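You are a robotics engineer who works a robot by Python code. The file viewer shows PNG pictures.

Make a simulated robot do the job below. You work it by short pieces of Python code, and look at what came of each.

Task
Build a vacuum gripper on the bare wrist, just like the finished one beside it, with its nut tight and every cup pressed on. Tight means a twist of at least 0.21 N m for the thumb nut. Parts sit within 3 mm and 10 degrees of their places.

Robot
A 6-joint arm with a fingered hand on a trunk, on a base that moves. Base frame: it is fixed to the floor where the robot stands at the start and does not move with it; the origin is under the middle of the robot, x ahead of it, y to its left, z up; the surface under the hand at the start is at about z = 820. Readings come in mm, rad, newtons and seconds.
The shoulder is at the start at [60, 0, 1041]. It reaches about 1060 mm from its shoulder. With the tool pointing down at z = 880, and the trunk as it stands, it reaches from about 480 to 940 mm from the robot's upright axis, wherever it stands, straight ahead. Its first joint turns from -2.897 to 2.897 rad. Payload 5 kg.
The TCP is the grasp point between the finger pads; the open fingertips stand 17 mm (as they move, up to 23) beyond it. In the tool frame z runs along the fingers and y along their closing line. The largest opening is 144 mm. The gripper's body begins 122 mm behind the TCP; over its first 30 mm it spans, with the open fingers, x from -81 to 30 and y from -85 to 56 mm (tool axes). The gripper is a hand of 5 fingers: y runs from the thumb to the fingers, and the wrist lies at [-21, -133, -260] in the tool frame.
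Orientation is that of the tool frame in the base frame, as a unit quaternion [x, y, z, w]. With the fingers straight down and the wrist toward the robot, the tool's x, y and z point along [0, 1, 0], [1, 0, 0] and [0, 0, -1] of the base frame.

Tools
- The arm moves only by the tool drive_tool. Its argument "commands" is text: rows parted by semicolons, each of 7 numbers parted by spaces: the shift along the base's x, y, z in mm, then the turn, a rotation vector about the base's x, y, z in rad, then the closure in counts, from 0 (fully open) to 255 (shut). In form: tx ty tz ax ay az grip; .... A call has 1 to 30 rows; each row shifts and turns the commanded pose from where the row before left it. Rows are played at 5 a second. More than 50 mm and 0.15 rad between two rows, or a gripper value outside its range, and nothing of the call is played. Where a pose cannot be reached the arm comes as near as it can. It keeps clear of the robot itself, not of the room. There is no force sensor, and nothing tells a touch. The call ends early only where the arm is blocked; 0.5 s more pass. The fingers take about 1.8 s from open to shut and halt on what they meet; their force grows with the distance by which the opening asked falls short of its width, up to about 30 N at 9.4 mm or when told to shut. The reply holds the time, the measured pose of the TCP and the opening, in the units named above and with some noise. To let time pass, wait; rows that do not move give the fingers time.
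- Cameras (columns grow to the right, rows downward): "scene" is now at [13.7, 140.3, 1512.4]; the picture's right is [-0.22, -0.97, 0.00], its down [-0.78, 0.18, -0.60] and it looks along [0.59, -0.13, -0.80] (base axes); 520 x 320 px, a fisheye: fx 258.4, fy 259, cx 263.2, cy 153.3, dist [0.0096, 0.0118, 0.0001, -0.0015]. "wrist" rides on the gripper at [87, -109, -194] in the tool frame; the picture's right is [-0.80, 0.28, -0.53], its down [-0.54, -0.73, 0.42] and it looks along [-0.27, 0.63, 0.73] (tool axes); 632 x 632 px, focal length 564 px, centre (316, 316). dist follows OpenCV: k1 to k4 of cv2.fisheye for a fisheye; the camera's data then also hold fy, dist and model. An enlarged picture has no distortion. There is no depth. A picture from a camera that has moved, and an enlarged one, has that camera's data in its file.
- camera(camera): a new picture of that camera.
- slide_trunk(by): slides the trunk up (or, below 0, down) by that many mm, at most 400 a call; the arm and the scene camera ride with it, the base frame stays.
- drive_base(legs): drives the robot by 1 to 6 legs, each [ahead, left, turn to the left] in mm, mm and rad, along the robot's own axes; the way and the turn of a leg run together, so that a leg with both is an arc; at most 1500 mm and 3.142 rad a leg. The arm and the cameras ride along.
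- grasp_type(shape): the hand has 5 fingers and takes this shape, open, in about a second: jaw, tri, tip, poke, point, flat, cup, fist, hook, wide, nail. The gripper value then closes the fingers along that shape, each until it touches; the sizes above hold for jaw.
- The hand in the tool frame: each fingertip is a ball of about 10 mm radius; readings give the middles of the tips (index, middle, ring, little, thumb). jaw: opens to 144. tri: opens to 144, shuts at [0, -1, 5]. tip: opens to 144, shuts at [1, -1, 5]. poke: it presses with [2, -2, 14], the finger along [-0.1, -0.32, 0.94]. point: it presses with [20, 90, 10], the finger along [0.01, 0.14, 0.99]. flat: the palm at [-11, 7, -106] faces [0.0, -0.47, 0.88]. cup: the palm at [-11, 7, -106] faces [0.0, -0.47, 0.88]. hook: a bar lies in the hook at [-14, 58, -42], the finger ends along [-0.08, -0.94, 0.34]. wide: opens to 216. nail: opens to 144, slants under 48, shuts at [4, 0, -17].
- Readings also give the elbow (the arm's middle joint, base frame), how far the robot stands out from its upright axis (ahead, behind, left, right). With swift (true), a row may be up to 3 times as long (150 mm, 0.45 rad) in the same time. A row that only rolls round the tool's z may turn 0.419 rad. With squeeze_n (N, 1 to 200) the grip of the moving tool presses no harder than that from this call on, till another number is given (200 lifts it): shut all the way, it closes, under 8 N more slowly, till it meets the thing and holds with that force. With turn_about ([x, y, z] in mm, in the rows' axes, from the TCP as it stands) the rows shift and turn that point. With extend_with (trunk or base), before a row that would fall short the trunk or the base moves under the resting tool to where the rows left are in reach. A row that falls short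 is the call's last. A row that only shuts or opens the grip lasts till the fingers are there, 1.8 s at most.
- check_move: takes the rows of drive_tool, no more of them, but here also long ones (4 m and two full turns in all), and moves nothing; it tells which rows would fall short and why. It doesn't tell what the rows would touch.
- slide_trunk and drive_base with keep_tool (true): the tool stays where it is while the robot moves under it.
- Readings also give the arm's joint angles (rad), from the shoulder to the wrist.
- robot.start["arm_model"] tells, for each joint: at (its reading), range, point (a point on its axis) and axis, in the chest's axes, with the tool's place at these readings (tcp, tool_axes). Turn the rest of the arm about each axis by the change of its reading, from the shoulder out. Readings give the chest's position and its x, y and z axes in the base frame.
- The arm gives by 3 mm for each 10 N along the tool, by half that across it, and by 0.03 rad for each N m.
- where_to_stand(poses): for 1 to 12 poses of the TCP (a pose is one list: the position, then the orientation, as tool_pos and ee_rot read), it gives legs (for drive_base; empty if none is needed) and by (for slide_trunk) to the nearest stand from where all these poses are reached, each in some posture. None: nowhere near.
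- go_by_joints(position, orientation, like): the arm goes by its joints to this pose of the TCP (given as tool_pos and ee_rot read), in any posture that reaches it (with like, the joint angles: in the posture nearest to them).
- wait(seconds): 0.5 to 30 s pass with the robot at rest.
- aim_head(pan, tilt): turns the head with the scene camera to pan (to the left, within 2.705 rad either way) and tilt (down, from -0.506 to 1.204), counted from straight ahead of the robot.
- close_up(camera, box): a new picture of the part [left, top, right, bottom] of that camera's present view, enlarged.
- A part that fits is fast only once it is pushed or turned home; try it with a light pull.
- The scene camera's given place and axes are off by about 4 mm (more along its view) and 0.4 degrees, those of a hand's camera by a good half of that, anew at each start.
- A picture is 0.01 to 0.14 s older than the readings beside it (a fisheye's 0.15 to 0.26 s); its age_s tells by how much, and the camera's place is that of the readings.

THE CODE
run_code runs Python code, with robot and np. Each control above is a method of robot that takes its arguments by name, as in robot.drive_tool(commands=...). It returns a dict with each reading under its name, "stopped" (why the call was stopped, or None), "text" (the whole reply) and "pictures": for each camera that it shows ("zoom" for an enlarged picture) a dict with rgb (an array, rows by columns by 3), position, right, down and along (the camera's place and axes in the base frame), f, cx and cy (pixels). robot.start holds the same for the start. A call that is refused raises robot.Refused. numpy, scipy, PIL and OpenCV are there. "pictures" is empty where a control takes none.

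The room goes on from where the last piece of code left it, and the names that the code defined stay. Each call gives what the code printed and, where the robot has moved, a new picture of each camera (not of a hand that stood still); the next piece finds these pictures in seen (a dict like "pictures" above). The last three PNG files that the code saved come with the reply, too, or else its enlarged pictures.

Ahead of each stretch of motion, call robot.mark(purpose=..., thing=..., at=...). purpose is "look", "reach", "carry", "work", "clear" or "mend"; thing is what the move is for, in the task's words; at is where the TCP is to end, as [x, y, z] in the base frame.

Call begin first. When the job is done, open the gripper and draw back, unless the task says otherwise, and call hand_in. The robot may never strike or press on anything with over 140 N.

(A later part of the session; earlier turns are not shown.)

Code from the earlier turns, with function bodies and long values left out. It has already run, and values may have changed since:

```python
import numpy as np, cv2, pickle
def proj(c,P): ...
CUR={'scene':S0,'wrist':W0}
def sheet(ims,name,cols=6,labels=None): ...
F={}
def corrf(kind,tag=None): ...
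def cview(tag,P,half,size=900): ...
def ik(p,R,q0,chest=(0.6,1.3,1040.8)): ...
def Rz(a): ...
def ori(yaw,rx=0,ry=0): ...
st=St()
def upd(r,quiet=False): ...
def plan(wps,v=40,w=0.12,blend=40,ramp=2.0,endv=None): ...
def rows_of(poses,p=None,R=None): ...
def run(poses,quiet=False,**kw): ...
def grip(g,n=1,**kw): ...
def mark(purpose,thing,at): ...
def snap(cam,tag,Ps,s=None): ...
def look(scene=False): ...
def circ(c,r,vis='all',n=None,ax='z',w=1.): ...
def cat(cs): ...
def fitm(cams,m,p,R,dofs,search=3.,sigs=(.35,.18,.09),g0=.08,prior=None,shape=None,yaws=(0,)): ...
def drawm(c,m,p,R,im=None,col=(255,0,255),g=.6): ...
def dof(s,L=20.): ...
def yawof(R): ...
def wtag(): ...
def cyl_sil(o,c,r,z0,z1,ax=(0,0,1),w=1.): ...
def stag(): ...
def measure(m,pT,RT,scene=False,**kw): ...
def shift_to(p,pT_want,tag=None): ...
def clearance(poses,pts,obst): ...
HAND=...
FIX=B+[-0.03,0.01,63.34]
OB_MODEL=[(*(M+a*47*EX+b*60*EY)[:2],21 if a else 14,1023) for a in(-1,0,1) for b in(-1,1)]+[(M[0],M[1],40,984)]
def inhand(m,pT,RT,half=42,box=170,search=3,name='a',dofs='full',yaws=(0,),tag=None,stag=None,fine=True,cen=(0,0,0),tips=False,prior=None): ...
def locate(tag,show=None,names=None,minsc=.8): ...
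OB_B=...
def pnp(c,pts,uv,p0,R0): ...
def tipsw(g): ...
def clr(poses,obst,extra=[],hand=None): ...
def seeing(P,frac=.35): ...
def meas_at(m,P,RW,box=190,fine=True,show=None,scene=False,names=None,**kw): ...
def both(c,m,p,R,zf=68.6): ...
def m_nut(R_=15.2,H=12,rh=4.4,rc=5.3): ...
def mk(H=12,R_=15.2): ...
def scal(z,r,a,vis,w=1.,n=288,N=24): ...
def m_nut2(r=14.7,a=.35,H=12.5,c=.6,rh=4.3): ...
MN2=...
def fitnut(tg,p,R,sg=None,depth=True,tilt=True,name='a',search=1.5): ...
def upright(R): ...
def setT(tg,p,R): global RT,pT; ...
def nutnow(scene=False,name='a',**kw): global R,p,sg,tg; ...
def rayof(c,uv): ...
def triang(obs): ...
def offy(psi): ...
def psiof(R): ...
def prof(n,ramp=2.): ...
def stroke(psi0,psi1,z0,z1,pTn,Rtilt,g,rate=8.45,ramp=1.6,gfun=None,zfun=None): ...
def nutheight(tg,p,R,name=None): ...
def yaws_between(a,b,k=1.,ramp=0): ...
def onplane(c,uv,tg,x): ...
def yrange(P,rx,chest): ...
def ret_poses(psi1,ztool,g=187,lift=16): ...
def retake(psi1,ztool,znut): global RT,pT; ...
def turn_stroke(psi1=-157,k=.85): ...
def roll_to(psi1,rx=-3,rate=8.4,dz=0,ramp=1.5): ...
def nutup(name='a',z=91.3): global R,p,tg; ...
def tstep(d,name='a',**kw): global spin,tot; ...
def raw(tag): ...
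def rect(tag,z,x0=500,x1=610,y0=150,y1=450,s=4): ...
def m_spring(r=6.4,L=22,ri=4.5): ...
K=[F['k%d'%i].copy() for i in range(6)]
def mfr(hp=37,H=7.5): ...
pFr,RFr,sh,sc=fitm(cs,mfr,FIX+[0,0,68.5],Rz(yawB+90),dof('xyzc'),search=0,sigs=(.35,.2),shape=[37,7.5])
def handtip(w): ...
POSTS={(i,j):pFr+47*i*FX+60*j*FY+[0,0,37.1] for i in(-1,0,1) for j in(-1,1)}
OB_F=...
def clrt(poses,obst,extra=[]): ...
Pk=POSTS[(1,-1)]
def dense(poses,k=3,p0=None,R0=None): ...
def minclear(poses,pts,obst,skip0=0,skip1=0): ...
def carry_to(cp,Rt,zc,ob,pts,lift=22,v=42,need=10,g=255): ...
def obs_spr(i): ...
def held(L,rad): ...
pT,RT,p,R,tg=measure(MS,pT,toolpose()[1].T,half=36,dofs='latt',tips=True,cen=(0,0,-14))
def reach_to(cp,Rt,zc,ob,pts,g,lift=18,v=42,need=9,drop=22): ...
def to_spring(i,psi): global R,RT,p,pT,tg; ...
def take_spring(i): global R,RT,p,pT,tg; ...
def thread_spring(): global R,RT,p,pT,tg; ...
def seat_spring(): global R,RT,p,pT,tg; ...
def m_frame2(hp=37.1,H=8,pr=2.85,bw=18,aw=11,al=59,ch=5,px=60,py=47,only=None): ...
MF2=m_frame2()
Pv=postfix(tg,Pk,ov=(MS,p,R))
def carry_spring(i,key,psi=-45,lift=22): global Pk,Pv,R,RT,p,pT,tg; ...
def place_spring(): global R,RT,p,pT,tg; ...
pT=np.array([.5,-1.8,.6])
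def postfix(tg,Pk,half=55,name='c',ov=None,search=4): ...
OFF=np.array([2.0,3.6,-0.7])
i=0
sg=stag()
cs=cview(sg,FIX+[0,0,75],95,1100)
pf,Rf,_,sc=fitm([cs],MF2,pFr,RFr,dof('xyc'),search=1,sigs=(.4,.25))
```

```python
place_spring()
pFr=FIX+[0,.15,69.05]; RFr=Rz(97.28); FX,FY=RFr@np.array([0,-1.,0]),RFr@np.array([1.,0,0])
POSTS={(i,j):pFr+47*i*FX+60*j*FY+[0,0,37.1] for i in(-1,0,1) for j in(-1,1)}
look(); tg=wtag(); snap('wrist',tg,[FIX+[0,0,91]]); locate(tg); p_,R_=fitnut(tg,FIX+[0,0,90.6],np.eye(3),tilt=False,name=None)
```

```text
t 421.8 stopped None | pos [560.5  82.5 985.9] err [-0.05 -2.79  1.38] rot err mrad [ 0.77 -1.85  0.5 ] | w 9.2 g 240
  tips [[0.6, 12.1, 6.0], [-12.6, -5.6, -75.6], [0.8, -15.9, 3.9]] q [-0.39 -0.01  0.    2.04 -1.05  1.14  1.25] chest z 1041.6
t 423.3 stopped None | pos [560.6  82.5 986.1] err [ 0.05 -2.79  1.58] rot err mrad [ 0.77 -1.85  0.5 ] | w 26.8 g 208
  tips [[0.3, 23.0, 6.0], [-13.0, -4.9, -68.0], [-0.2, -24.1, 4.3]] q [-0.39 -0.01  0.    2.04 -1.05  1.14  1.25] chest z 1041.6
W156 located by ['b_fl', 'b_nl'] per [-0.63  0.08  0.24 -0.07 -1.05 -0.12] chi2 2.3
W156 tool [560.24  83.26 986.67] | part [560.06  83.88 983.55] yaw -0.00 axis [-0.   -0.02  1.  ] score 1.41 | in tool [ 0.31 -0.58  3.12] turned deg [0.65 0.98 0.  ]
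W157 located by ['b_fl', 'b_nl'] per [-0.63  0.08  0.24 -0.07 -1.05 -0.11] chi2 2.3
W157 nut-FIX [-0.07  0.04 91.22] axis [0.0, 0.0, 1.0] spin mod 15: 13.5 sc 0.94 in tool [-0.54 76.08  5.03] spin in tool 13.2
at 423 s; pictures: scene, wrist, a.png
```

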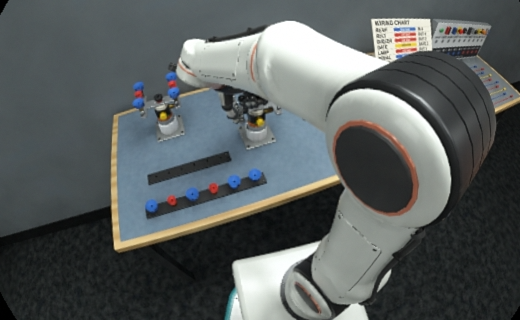

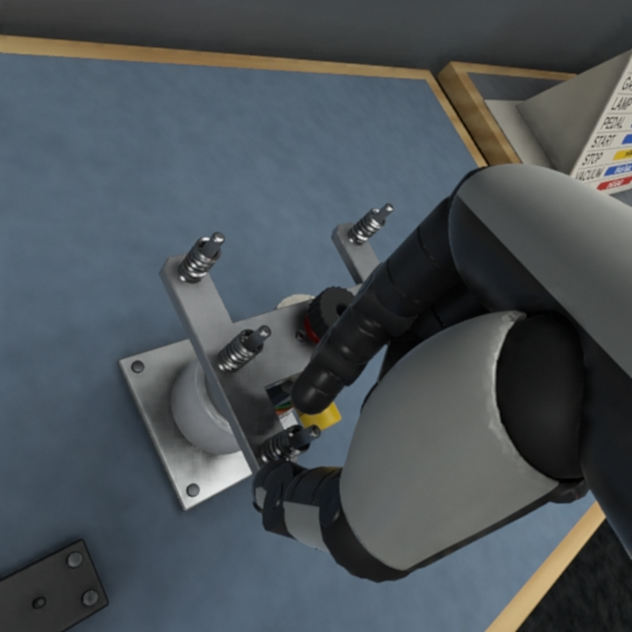

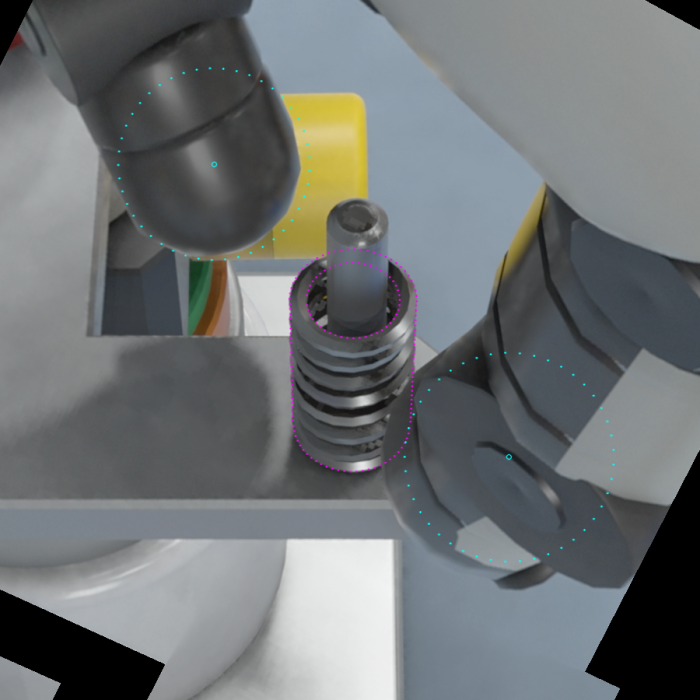

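```python
ims=[]
for t in ('W121','W122','W123','W133','W139','W141','W150','S20','W155','W157'):
    try:
        P=FIX+[0,0,90.7]; c=cview(t,P+[0,0,-5],24,600)
        D=[list(c['right'])+[0,0,0],list(c['down'])+[0,0,0],[0,0,0,0,0,1/15.]]
        p_,R_,_,sc=fitm([c],MN2,P,np.eye(3),D,search=4 if t=='W141' else 1.5,sigs=(.3,.18,.1),yaws=(0.001,.8,1.6,2.4,3.2))
        print(t,p_-FIX,'spin %.1f'%(yawof(R_)%15),'sc %.2f'%sc); ims.append(cv2.resize(drawm(c,MN2,p_,R_),(390,390)))
    except Exception as e: print(t,e)
sheet(ims,'a',5)
```

```text
W121 [-0.06 -0.07 90.75] spin 10.1 sc 1.33
W122 [-0.06 -0.07 90.75] spin 10.1 sc 1.19
W123 [ 0.06 -0.23 90.83] spin 10.3 sc 1.49
W133 [-0.17 -0.03 90.7 ] spin 10.5 sc 0.87
W139 [-0.14  0.01 90.66] spin 12.6 sc 1.29
W141 [ 1.58 -2.59 92.02] spin 13.8 sc 1.38
W150 [-0.03 -0.22 90.86] spin 13.7 sc 0.86
S20 [ 0.2  -0.02 90.93] spin 13.6 sc 0.99
W155 [-0.02 -0.31 90.94] spin 13.9 sc 1.07
W157 [ 0.04 -0.22 90.92] spin 13.5 sc 0.93
at 423 s; pictures: a.png
```

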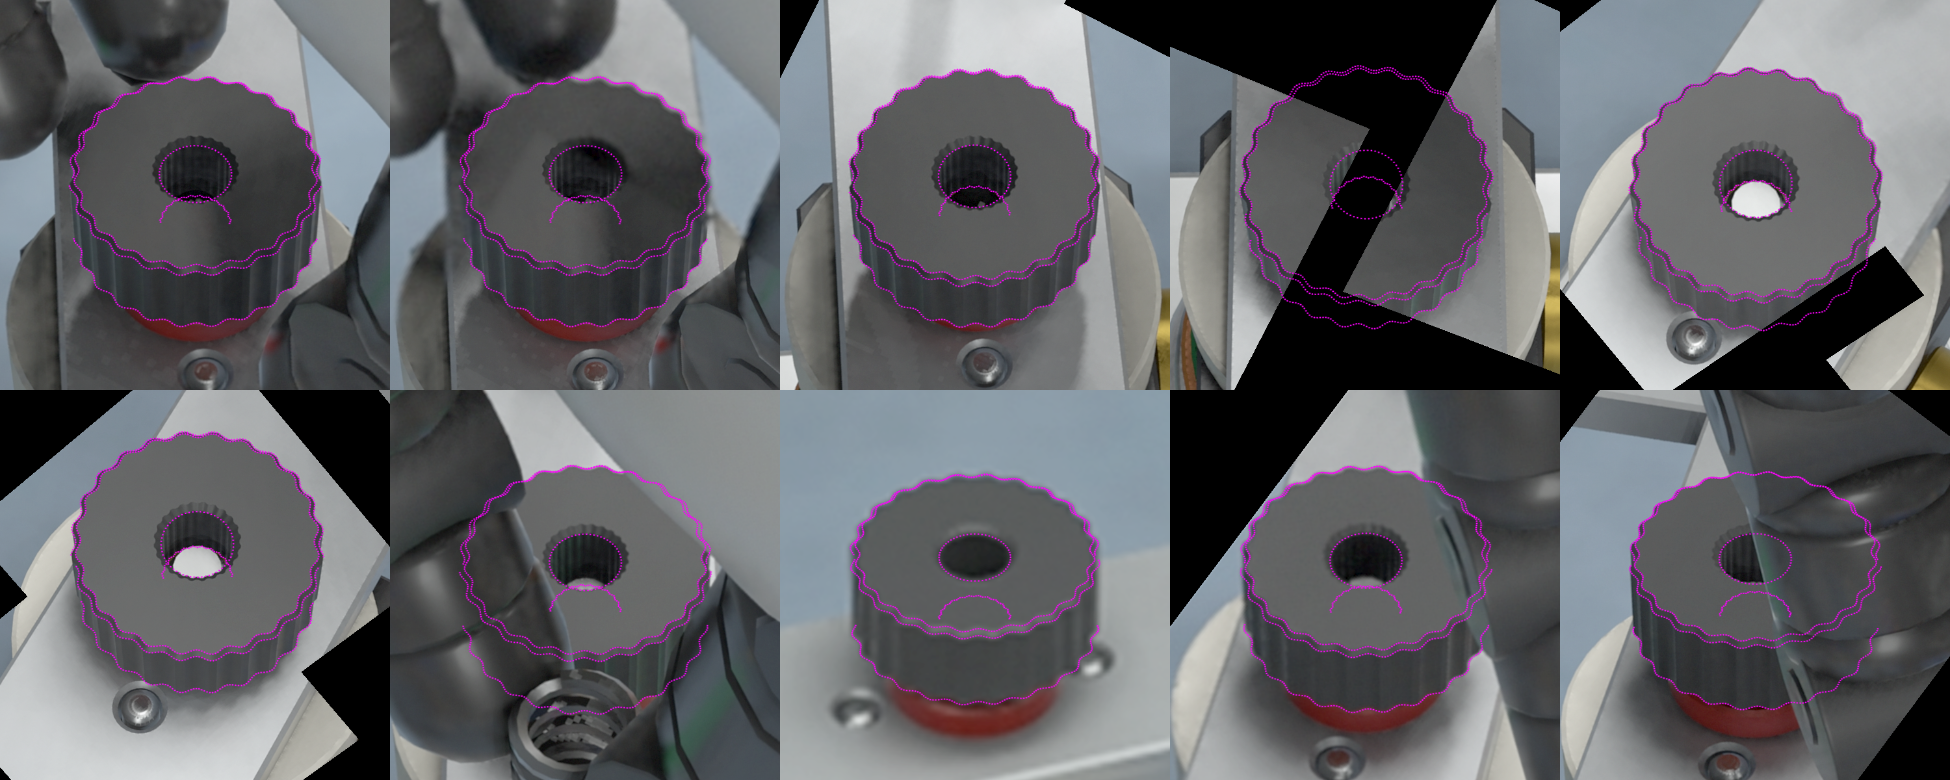

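```python
def m_cup(R_=20,zh=7.5,r1=18,z1=10,r2=17,z2=18,L=38,rs=8,rh=3):
    base=cat([circ([0,0,0],R_,n=160),circ([0,0,-zh],rh,n=40,w=1.5),circ([0,0,-z1],r1,'near',n=120,w=.7),circ([0,0,-z2],r2,'near',n=120),circ([0,0,-L+.5],rs,'near',n=64,w=1.5)])
    def m(o): return cat([base]+cyl_sil(o,[0,0,0],rs,-L+.6,-L+12,w=1.5))
    return m
print({k:F[k] for k in F if k.startswith('c_')})
out={}
for nm,key,tags,sh0 in(('blue','c_nr',['W111','W101','S14','S0'],[20,7.5,18,10,17,18,38,8]),('red','c_mr',['W111','S14','S0'],[13,7.5,11.7,10,11,18,38,8])):
    P=F[key]+[0,0,7.5]; tags=[t for t in tags if t in seeing(P,.48)]; cs=[cview(t,P+[0,0,-18],34,520) for t in tags]
    p_,R_,sh,sc=fitm(cs,m_cup,P,np.eye(3),dof('xyz'),search=1,sigs=(.6,.35,.2),shape=sh0); print(nm,tags,p_,sh,sc); out[nm]=[drawm(c,m_cup(*sh),p_,R_,g=.8) for c in cs]
sheet(out['blue'][:3]+out['red'][:3],'a',3)
```

```text
{'c_nl': array([ 670.34,  399.28, 1013.31]), 'c_ml': array([ 716.74,  405.12, 1013.56]), 'c_fl': array([ 763.6,  411.2, 1013.3]), 'c_nr': array([ 685.51,  280.26, 1013.3 ]), 'c_mr': array([ 731.92,  286.22, 1013.56]), 'c_fr': array([ 778.73,  292.18, 1013.31])}
blue ['W111', 'W101', 'S0'] [ 685.86  280.44 1018.98] [19.04  6.01 16.84  9.21 15.89 17.23 38.08  7.76] 1.2708406013882119
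red ['W111', 'S0'] [ 732.5   286.42 1018.95] [13.08  5.92 11.49  9.16 10.96 17.09 38.29  7.83] 1.455893672000812
at 423 s; pictures: a.png
```

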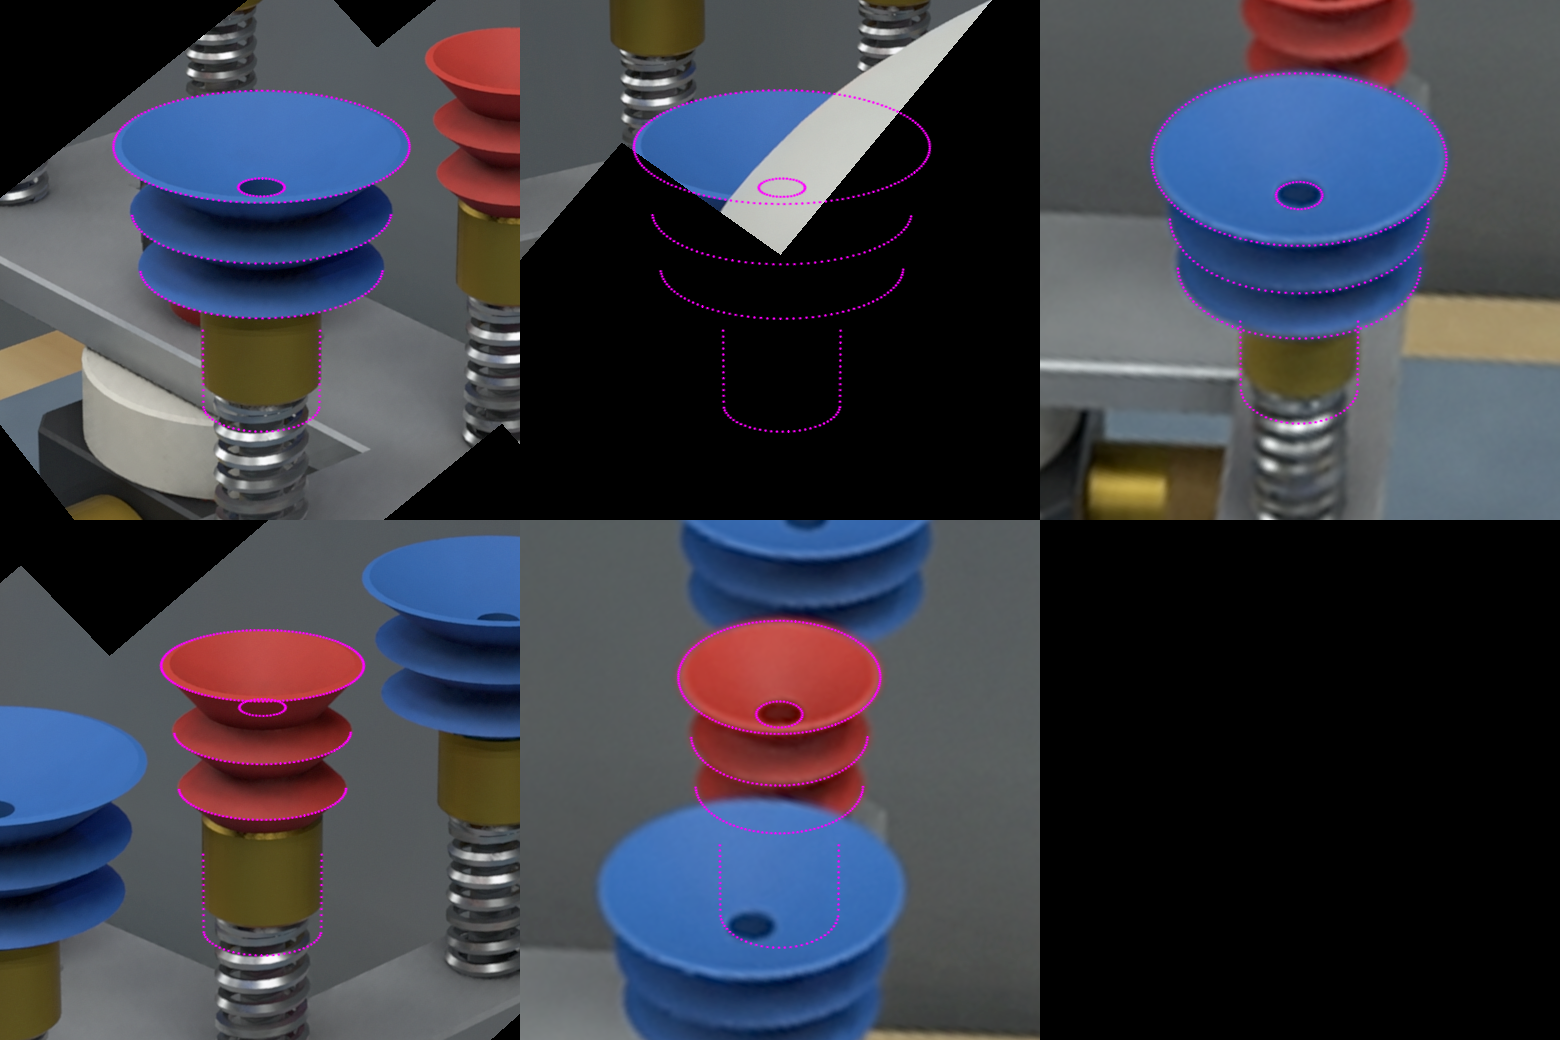

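```python
out={}; res={}
for nm,key,tags,sh0 in(('blue','c_nr',['W111','W101','S0'],[19,6,16.8,9.2,15.9,17.2,34,7.8]),('red','c_mr',['W111','S0'],[13.05,6,11.5,9.2,11,17.1,34,7.8])):
    P=F[key]+[0.4,0.2,5.6]; cs=[cview(t,P+[0,0,-18],34,520) for t in tags]
    p_,R_,sh,sc=fitm(cs,m_cup,P,np.eye(3),dof('xyz'),search=0,sigs=(.3,.2),shape=sh0); print(nm,tags,p_,sh,sc); out[nm]=[drawm(c,m_cup(*sh),p_,R_,g=.8) for c in cs]; res[nm]=p_
Mc=np.mean([F[k] for k in F if k.startswith('c_')],0)+[.4,.2,0]; Mc[2]=959.5
cs=[cview('W111',Mc+[0,-60,10],70,800),cview('S0',Mc+[0,0,10],95,800)]
pM,RM,_,sc=fitm(cs,MF2,Mc,RFr,dof('xyzc'),search=0,sigs=(.5,.3,.2)); print('model frame',pM,yawof(RM)-90,sc,'cup tops over it',res['blue'][2]-pM[2],res['red'][2]-pM[2])
sheet([drawm(c,MF2,pM,RM,g=.8) for c in cs],'b')
MCb=m_cup(19.03,6,16.85,9.15,15.9,17.15,34,7.85); MCr=m_cup(13.05,6,11.5,9.15,10.95,17.1,34,7.85); MC=[MCb,MCr,MCb,MCr,MCb,MCb]
KT=[]; ims=[]
for j in range(6):
    P=K[j]+[0,0,6]; P[2]=862; tags=[t for t in('S0','W24','W92','W154') if t in seeing(P,.46)]; cs=[cview(t,P+[0,0,-12],30,400) for t in tags]
    p_,R_,_,sc=fitm(cs,MC[j],P,np.eye(3),dof('xyz'),search=2,sigs=(.4,.2)); print(j,tags,p_,round(sc,2)); KT.append(p_); ims+=[drawm(c,MC[j],p_,R_,g=.8) for c in cs[-2:]]
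sheet([cv2.resize(im,(320,320)) for im in ims],'a',6)
```

```text
blue ['W111', 'W101', 'S0'] [ 685.8   280.38 1019.01] [19.04  6.01 16.82  9.22 15.87 17.24 34.    7.84] 1.2853724078414555
red ['W111', 'S0'] [ 732.51  286.44 1018.95] [13.08  5.94 11.51  9.16 10.95 17.11 33.98  7.94] 1.490547934286753
model frame [724.57 345.69 960.71] 7.2739544103154685 0.6811076969868198 cup tops over it 58.30212473799793 58.24919350010134
0 ['S0', 'W24', 'W92'] [386.04 396.23 861.85] 1.52
1 ['S0', 'W24', 'W92'] [394.25 331.68 861.91] 1.7
2 ['S0', 'W24', 'W92', 'W154'] [402.35 267.3  861.72] 1.66
3 ['S0', 'W24', 'W92'] [410.6  202.6  861.88] 1.67
4 ['S0', 'W24', 'W92'] [418.76 138.06 861.87] 1.49
5 ['S0', 'W92'] [427.08  73.51 861.72] 1.49
at 423 s; pictures: b.png, a.png
```

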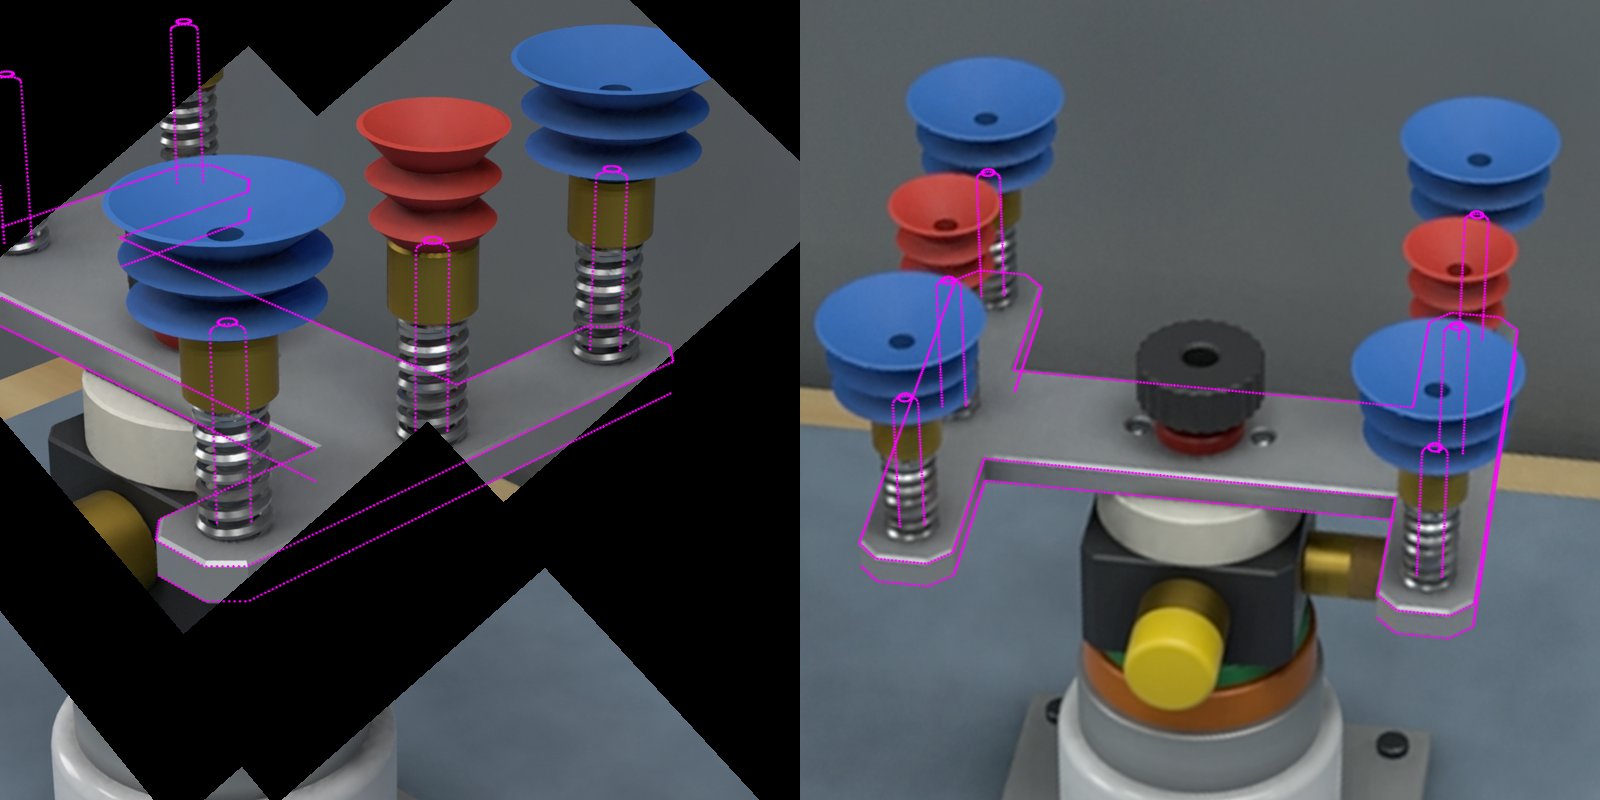

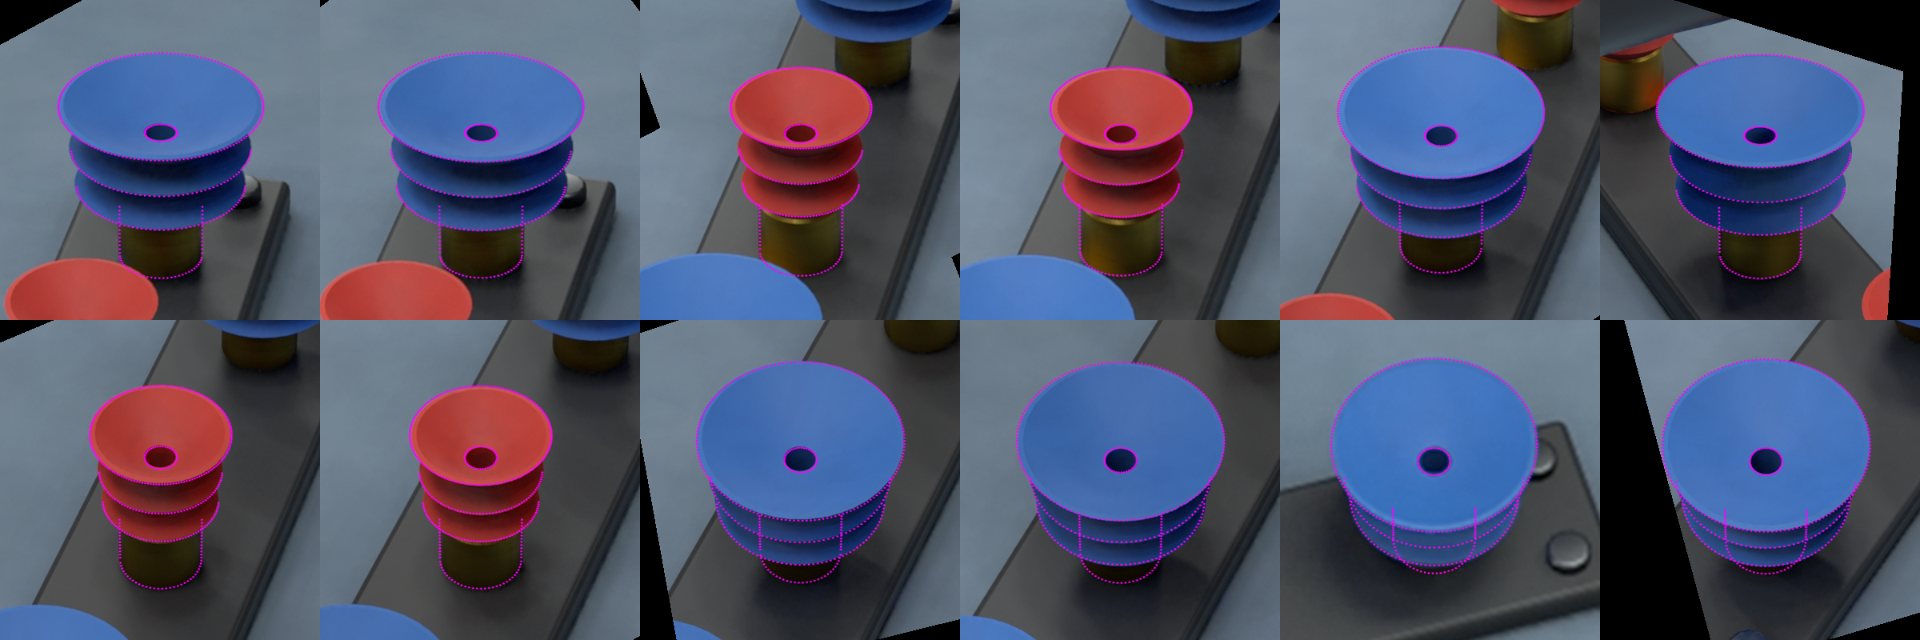

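```python
def handtri(yf,yt):
    """yf: y of the finger tips' middles, yt: of the thumb's (both positive)"""
    L=[]
    segs=[((12.3,yf,5.5),(13,yf+11.5,-16),10.5,12.5),((13,yf+11.5,-16),(14,yf+22,-49),12.5,13),((-12.3,yf,5.5),(-12,yf+22.5,-10.5),10.5,12.5),((-12,yf+22.5,-10.5),(-12,yf+39,-46),12.5,13),((0,-yt,4),(0,-yt-13.5,-24),11.5,13.5),((0,-yt-13.5,-24),(0,-yt-28,-62),13.5,15)]
    for A,B,r1,r2 in segs:
        for u in(0,.33,.67,1): L.append((*(np.array(A)*(1-u)+np.array(B)*u),r1+(r2-r1)*u))
    L+=[(12,yf-1,13,6),(-12,yf-1,13,6),(0,-yt+1,12,6)]
    return L+[p_ for p_ in HAND if p_[2]<-80 or p_[0]<-30]
RC=[19,13,19,13,19,19]
OB_P=[(*P_[:2],3,P_[2]) for P_ in POSTS.values()]+[(*P_[:2],8,P_[2]-13) for P_ in POSTS.values()]
OB_B2=OB_B+OB_P+OB_F
ORDER=[(5,(1,-1)),(4,(-1,-1)),(3,(0,-1)),(2,(1,1)),(1,(0,1)),(0,(-1,1))]
def obs_cup(n):
    return OB_B2+OB_MODEL+[(*KT[j][:2],RC[j],862) for j,_ in ORDER[n+1:]]+[(*POSTS[k][:2],RC[j],1019) for j,k in ORDER[:n]]
for n,(j,key) in enumerate(ORDER):
    yo=RC[j]+16; row=[]; P=KT[j]+[0,0,-8.5]
    for psi in(-45,-55,-65,-83,-100,-110,-120):
        q=st.q.copy()
        for u in np.linspace(0,1,6): q,ok,mg=ik(st.cp+(P-st.cp)*u,ori(-45+(psi+45)*u),q,st.chest)
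        row.append((psi,float(clearance([(P,ori(psi),0)],handtri(yo,yo),obs_cup(n))[0]),round(mg,2) if ok else None))
    print(j,row)
    P=POSTS[key]+[0,0,21-8.5]; ob=[o for o in obs_cup(n) if np.hypot(o[0]-P[0],o[1]-P[1])>1]
    print('   at post',key,[(psi,float(clearance([(P,ori(psi),0)],handtri(yo,yo),ob)[0])) for psi in(-55,-65,-75,-83,-95,-105)])
```

```text
5 [(-45, 9.4, np.float64(0.03)), (-55, 2.5, np.float64(0.1)), (-65, -3.1, np.float64(0.16)), (-83, -6.5, np.float64(0.29)), (-100, -3.2, np.float64(0.4)), (-110, 2.3, np.float64(0.46)), (-120, 9.2, np.float64(0.52))]
   at post (1, -1) [(-55, 24.1), (-65, 26.3), (-75, 29.7), (-83, 33.1), (-95, 28.9), (-105, 22.9)]
4 [(-45, 15.4, np.float64(0.12)), (-55, 8.3, np.float64(0.19)), (-65, 2.2, np.float64(0.26)), (-83, -2.8, np.float64(0.38)), (-100, 1.9, np.float64(0.49)), (-110, 7.9, np.float64(0.55)), (-120, 14.9, np.float64(0.6))]
   at post (-1, -1) [(-55, 19.4), (-65, 25.7), (-75, 31.3), (-83, 32.8), (-95, 28.0), (-105, 25.1)]
3 [(-45, 11.1, np.float64(0.24)), (-55, 5.4, np.float64(0.31)), (-65, 0.8, np.float64(0.38)), (-83, -2.6, np.float64(0.5)), (-100, 0.7, np.float64(0.61)), (-110, 5.2, np.float64(0.66)), (-120, 10.8, np.float64(0.69))]
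   at post (0, -1) [(-55, 0.7), (-65, 6.1), (-75, 11.6), (-83, 15.6), (-95, 9.1), (-105, 3.6)]
2 [(-45, 15.2, np.float64(0.38)), (-55, 8.1, np.float64(0.45)), (-65, 2.0, np.float64(0.53)), (-83, -3.0, np.float64(0.65)), (-100, 1.7, np.float64(0.75)), (-110, 7.7, np.float64(0.74)), (-120, 14.8, np.float64(0.66))]
   at post (1, 1) [(-55, 30.0), (-65, 27.2), (-75, 26.5), (-83, 24.6), (-95, 21.7), (-105, 21.0)]
1 [(-45, 11.0, np.float64(0.54)), (-55, 5.3, np.float64(0.62)), (-65, 0.7, np.float64(0.7)), (-83, -2.7, np.float64(0.82)), (-100, 0.5, np.float64(0.82)), (-110, 5.0, np.float64(0.74)), (-120, 10.7, np.float64(0.65))]
   at post (0, 1) [(-55, 0.7), (-65, 6.1), (-75, 11.6), (-83, 15.9), (-95, 15.2), (-105, 14.4)]
0 [(-45, 202.8, np.float64(0.73)), (-55, 210.0, np.float64(0.81)), (-65, 218.6, np.float64(0.89)), (-83, 186.4, np.float64(0.96)), (-100, 146.4, np.float64(0.85)), (-110, 125.4, np.float64(0.77)), (-120, 108.0, np.float64(0.67))]
   at post (-1, 1) [(-55, 8.6), (-65, 15.0), (-75, 21.2), (-83, 24.8), (-95, 27.8), (-105, 22.3)]
at 423 s; pictures: none, as the robot has not moved
```

```python
n=0; j,key=ORDER[n]; Rs=ori(-120); hov=KT[j]+[0,0,28]+OFF
poses=reach_to(hov,Rs,1024,obs_cup(n)+[(*KT[j][:2],19,862)],handtip(25),208,drop=25)
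print(robot.check_move(commands='; '.join(rows_of(poses+[(hov+[0,0,-38],Rs,208)])[0]))['text'][:60])
mark('reach','blue cup',KT[j]+[0,0,-8])
r=run(poses)
r=robot.grasp_type(shape='tri'); st.g=0; upd(r)
look(); pT,RT,p,R,tg=meas_at(MC[j],KT[j],np.eye(3),half=40,dofs='lat',tips=True,cen=(0,0,-10),search=5)
```

```text
f 0.3 clear 8.9 with the start 3.0
rows 17 min joint margin 0.54 max dq 0.15 unreached 0 end q [-0.46  0.24  0.    2.01 -0.89  1.75  2.15]
every row is in reach
fingertips at the last pose, as now be
t 427.0 stopped None | pos [426.5  73.7 889.6] err [-2.58 -3.41  0.58] rot err mrad [-7.73  2.07  1.62] | w 27.0 g 208
  tips [[0.3, 23.0, 6.0], [-13.2, -6.1, -66.0], [-0.2, -24.1, 4.3]] q [-0.45  0.22  0.    2.03 -0.89  1.75  2.15] chest z 1041.5
t 427.9 stopped None | pos [426.5  72.6 889.8] err [-2.58 -4.51  0.78] rot err mrad [-2.45 -1.42  4.06] | w 134.2 g 0
  tips [[11.4, 79.6, 4.5], [-14.3, 73.3, 6.3], [0.3, -81.0, 3.1]] q [-0.45  0.22  0.    2.03 -0.89  1.75  2.14] chest z 1041.6
W158 located by [] per [0. 0. 0. 0. 0. 0.] chi2 0.0
W158 tool [426.57  73.77 890.98] | part [425.69  72.36 862.75] yaw 0.00 axis [ 0. -0.  1.] score 1.39 | in tool [-0.15  1.6  28.24] turned deg [-0. -0.  0.]
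at 428 s; pictures: scene, wrist, a.png
```

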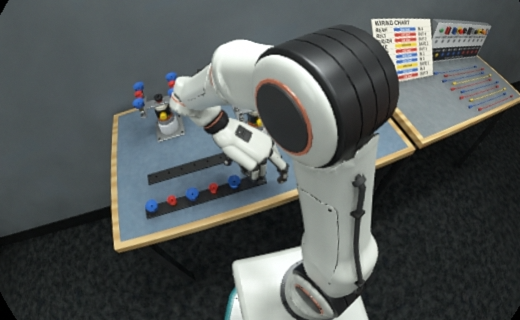

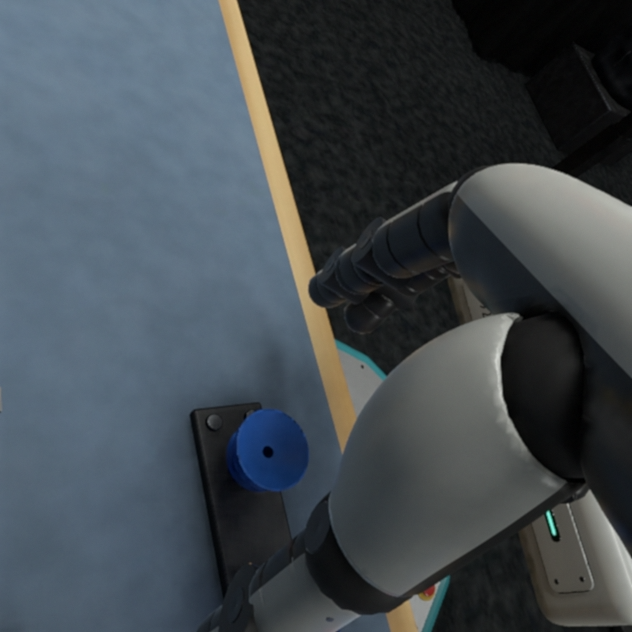

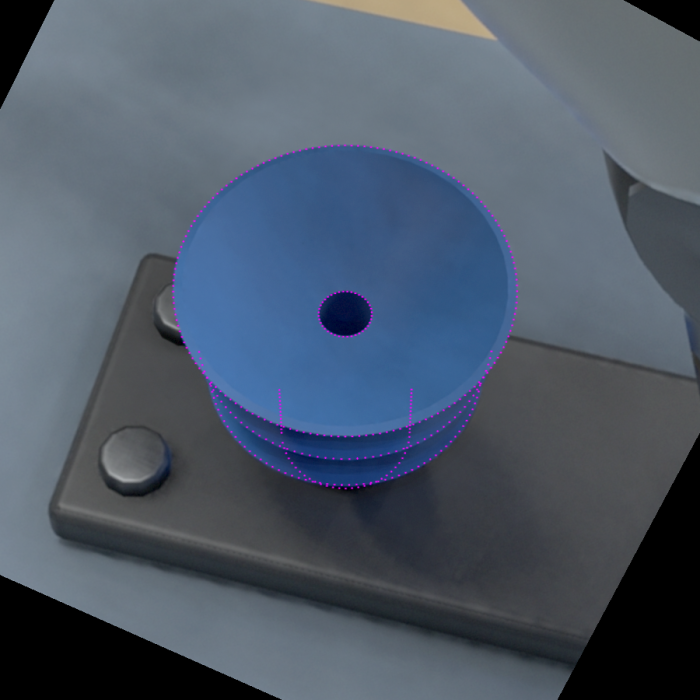

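```python
pT,RT,p,R,_=inhand(MC[j],pT,RT,tag=tg,half=40,dofs='pos',cen=(0,0,-10),name=None)
cp=shift_to(p,[0,0,-8.5],tg); print(cp-st.cp)
poses=[(a,b,165) for a,b,_ in plan([(cp,None,165)],v=7,ramp=1.5)]
r=run(poses)
look(); pT,RT,p,R,tg=meas_at(MC[j],p,np.eye(3),half=40,dofs='pos',tips=True,cen=(0,0,-10),search=4); print(st.tips[[0,1,4]].tolist())
```

```text
W158 tool [426.57  73.77 890.98] | part [425.91  72.46 863.14] yaw 0.00 axis [ 0. -0.  1.] score 1.40 | in tool [-0.    1.41 27.84] turned deg [-0.  0.  0.]
[ -0.65  -1.34 -36.34]
t 432.2 stopped None | pos [424.   71.6 853.8] err [-4.43 -4.17  1.12] rot err mrad [-1.93  0.52  4.06] | w 52.6 g 165
  tips [[12.7, 35.1, 4.8], [-11.8, 34.6, 5.9], [-0.1, -37.5, 4.0]] q [-0.45  0.28  0.    2.06 -0.85  1.64  2.22] chest z 1041.6
W159 located by [] per [0. 0. 0. 0. 0. 0.] chi2 0.0
W159 tool [425.26  72.36 852.67] | part [426.42  72.38 862.04] yaw -0.00 axis [ 0. -0.  1.] score 1.35 | in tool [ 1.01 -0.54 -9.37] turned deg [0. 0. 0.]
[[12.7, 35.1, 4.8], [-11.8, 34.6, 5.9], [-0.1, -37.5, 4.0]]
at 432 s; pictures: scene, wrist, a.png
```

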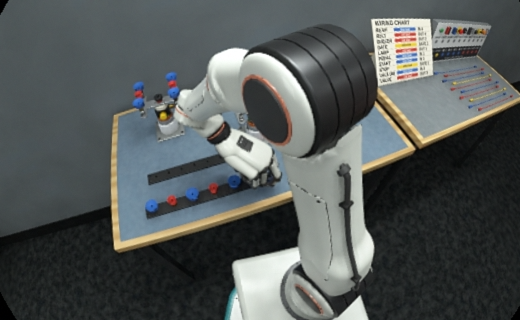

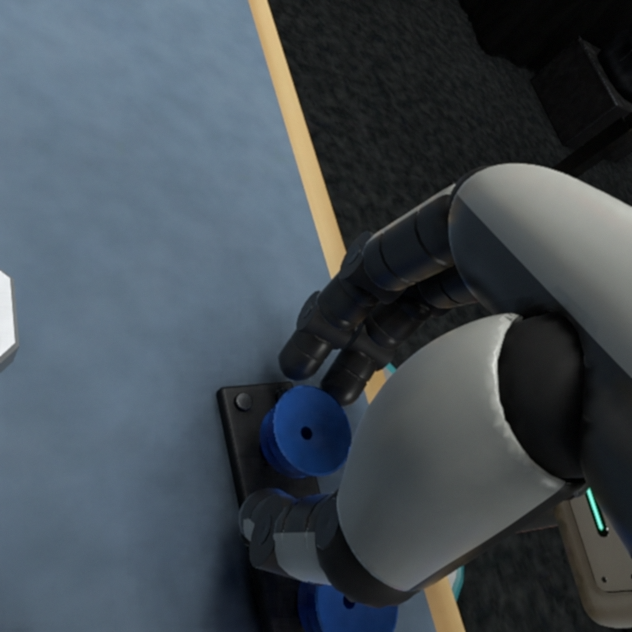

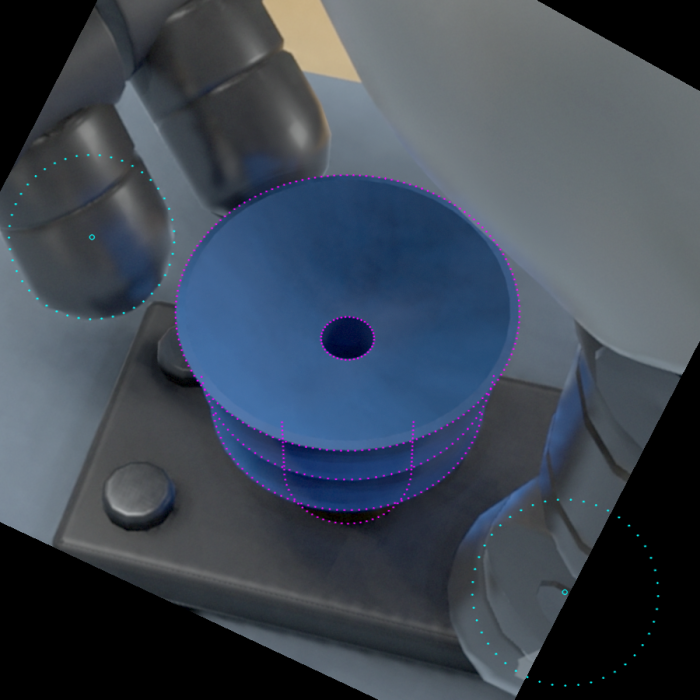

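```python
r=grip(255,1,squeeze_n=6)
look(); pT,RT,p,R,tg=measure(MC[j],pT,RT,half=40,dofs='round',tips=True,cen=(0,0,-10)); print(st.tips[[0,1,4]].tolist(),st.w)
```

```text
t 433.7 stopped None | pos [424.1  71.7 854. ] err [-4.33 -4.07  1.32] rot err mrad [-1.93  0.52  4.06] | w 27.8 g 255
  tips [[11.8, 22.8, 4.7], [-11.7, 22.2, 6.2], [0.5, -25.9, 4.5]] q [-0.45  0.28  0.    2.06 -0.85  1.64  2.22] chest z 1041.5
W160 located by [] per [0. 0. 0. 0. 0. 0.] chi2 0.0
W160 tool [425.43  72.47 852.8 ] | part [426.3   71.51 862.75] yaw -0.01 axis [-0.03 -0.01  1.  ] score 1.39 | in tool [ 1.25  0.44 -9.95] turned deg [1.25 1.28 0.01]
[[11.8, 22.8, 4.7], [-11.7, 22.2, 6.2], [0.5, -25.9, 4.5]] 27.8
at 434 s; pictures: scene, wrist, a.png
```

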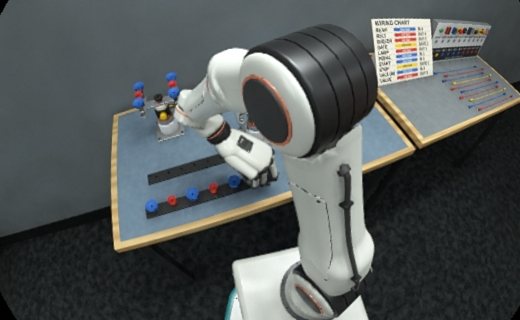

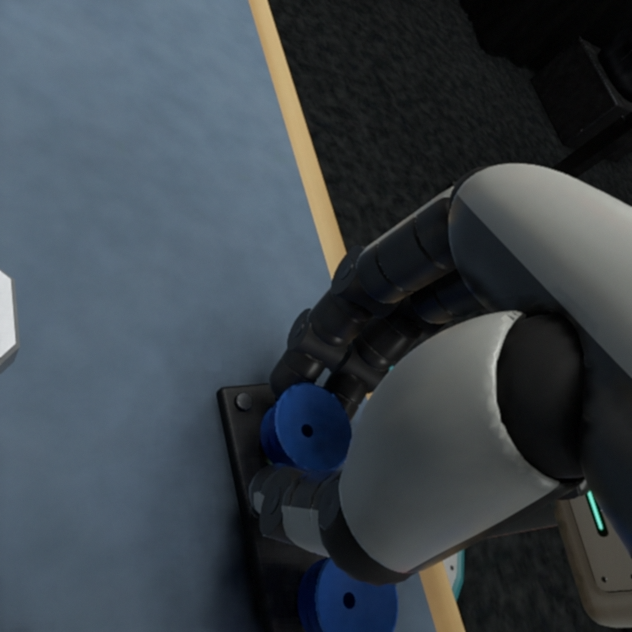

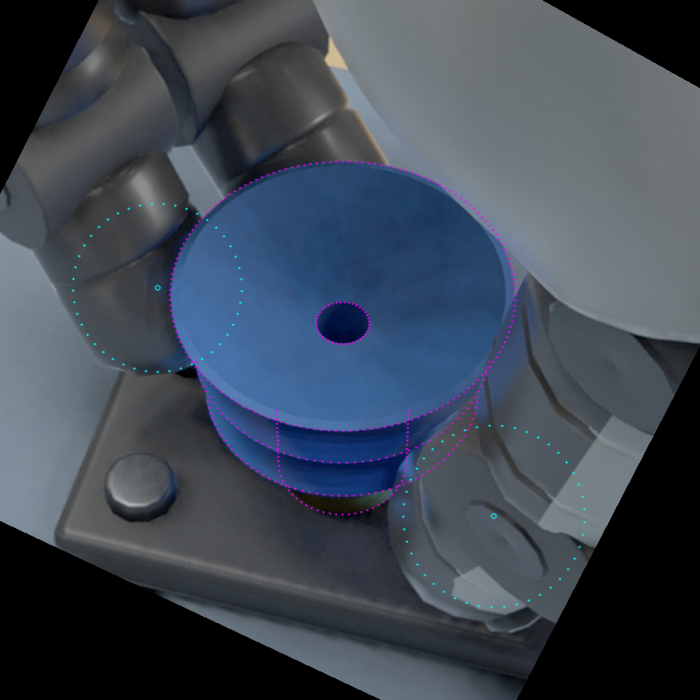

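```python
def heldcup(j): return [(pT[0],pT[1],pT[2]+8,RC[j]),(pT[0],pT[1],pT[2]+14,RC[j]-2),(pT[0],pT[1],pT[2]+28,9)]
def carry_cup(n,psi,zc=1042):
    global pT,RT,p,R,tg,Pk,Pv
    j,key=ORDER[n]; Pk=POSTS[key]; Rt=ori(psi); tilt=Rt@RT; Rt=upright(tilt)@tilt.T@Rt
    cp=Pk+[0,0,40.5]-Rt@pT+OFF; ob=obs_cup(n)
    poses=carry_to(cp,Rt,zc,ob,handtri(RC[j]+4,RC[j]+7)+heldcup(j),lift=28,g=255,need=9)
    mark('carry',('red' if RC[j]<15 else 'blue')+' cup',Pk+[0,0,12]); r=run(poses)
    cupnow(j)
def cupnow(j,name='c',fix=True):
    global pT,RT,p,R,tg,Pv
    look(); pT,RT,p,R,tg=measure(MC[j],pT,RT,half=40,dofs='round',cen=(0,0,-12),name=None)
    snap('wrist',tg,[Pk]); 
    if fix: Pv=postfix(tg,Pk,ov=(MC[j],p,R),name=name)
    print('cup foot - post tip',p-34*R[:,2]-Pv,'top over frame %.1f'%(p[2]-Pv[2]+37.1),'w',st.w)
carry_cup(0,-100)
```

```text
f 0.6 clear 15.3 at the ends 3.5
rows 14 min joint margin 0.53 max dq 0.13 unreached 0 end q [-0.19  0.55  0.    1.21 -1.3   2.04  1.28]
t 437.0 stopped None | pos [ 667.8  -23.9 1024.8] err [-0.99 -3.8  -1.71] rot err mrad [ 0.63 -1.05  4.27] | w 26.1 g 255
  tips [[13.0, 21.5, 4.6], [-12.7, 21.8, 5.5], [0.7, -25.4, 3.9]] q [-0.19  0.54  0.    1.23 -1.29  2.02  1.29] chest z 1040.7
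W161 located by ['b_fr'] per [-0.08  0.24 -0.12 -0.51 -0.21 -0.07] chi2 0.4
W161 tool [ 667.83  -22.99 1025.57] | part [ 668.75  -24.04 1034.7 ] yaw 20.02 axis [0. 0. 1.] score 1.49 | in tool [ 0.89  1.09 -9.12] turned deg [-0.24 -0.01  0.  ]
post seen shifted by [-0.82 -0.13  0.42] frame yaw 7.52 sc 0.45
cup foot - post tip [1.35 0.18 3.64] top over frame 74.7 w 26.1
at 437 s; pictures: scene, wrist, c.png
```

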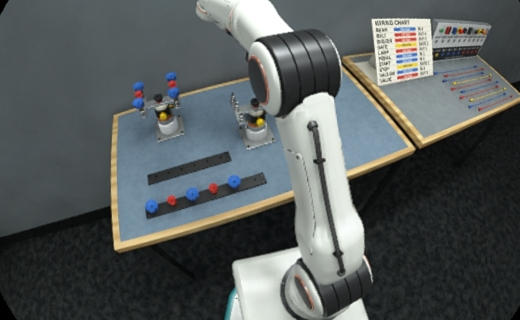

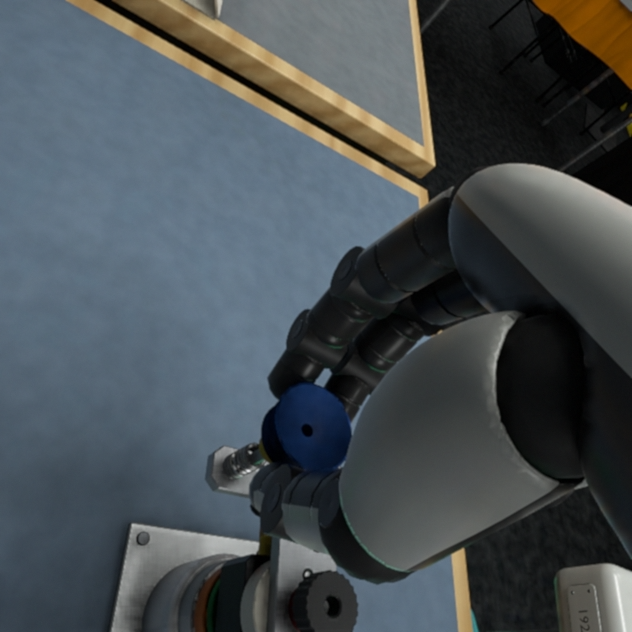

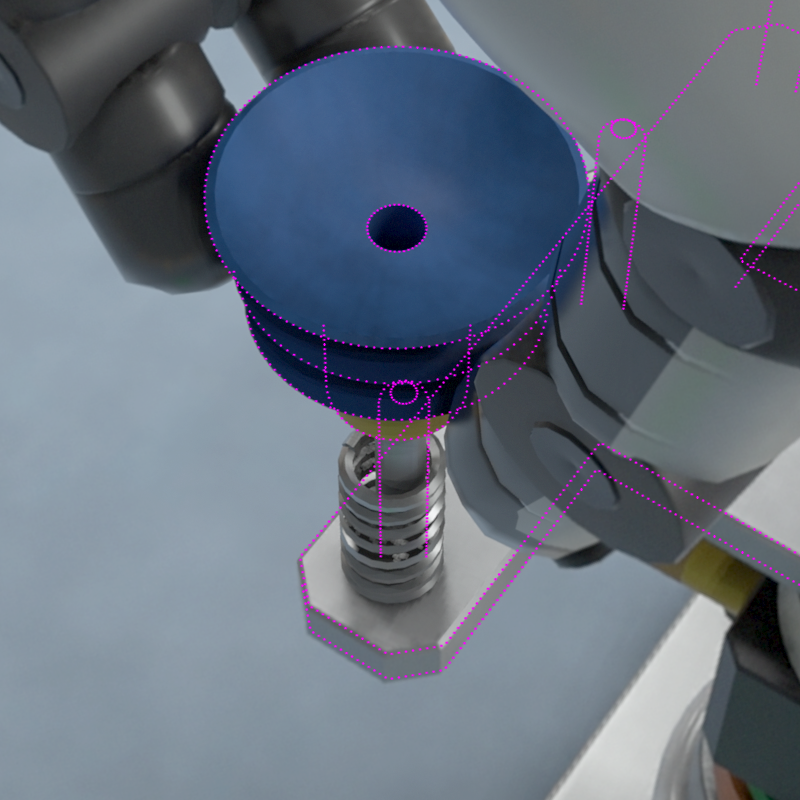

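```python
e=Pv-(p-34*R[:,2]); cp=st.cp+np.r_[e[:2]*.8,e[2]+1.6]; print(cp-st.cp)
r=run([(st.cp+(cp-st.cp)*.5,st.cR,255),(cp,st.cR,255)])
cupnow(j)
```

```text
[-1.08 -0.14 -2.04]
t 437.8 stopped None | pos [ 666.6  -24.7 1023.9] err [-1.11 -4.46 -0.57] rot err mrad [ 0.63 -1.05  4.27] | w 26.7 g 255
  tips [[13.0, 21.5, 4.6], [-12.7, 21.8, 5.5], [-0.3, -26.2, 4.0]] q [-0.18  0.54  0.    1.23 -1.29  2.01  1.29] chest z 1040.6
W162 located by ['b_fr'] per [-0.49 -0.04 -0.13 -0.02 -0.92  0.36] chi2 1.3
W162 tool [ 667.44  -23.39 1024.32] | part [ 667.99  -24.39 1033.57] yaw 20.11 axis [-0.   -0.01  1.  ] score 1.52 | in tool [ 0.51  1.12 -9.24] turned deg [ 0.48  0.07 -0.01]
post seen shifted by [-0.23 -0.15  0.16] frame yaw 8.20 sc 0.45
cup foot - post tip [0.06 0.1  2.76] top over frame 73.9 w 26.7
at 438 s; pictures: scene, wrist, c.png
```

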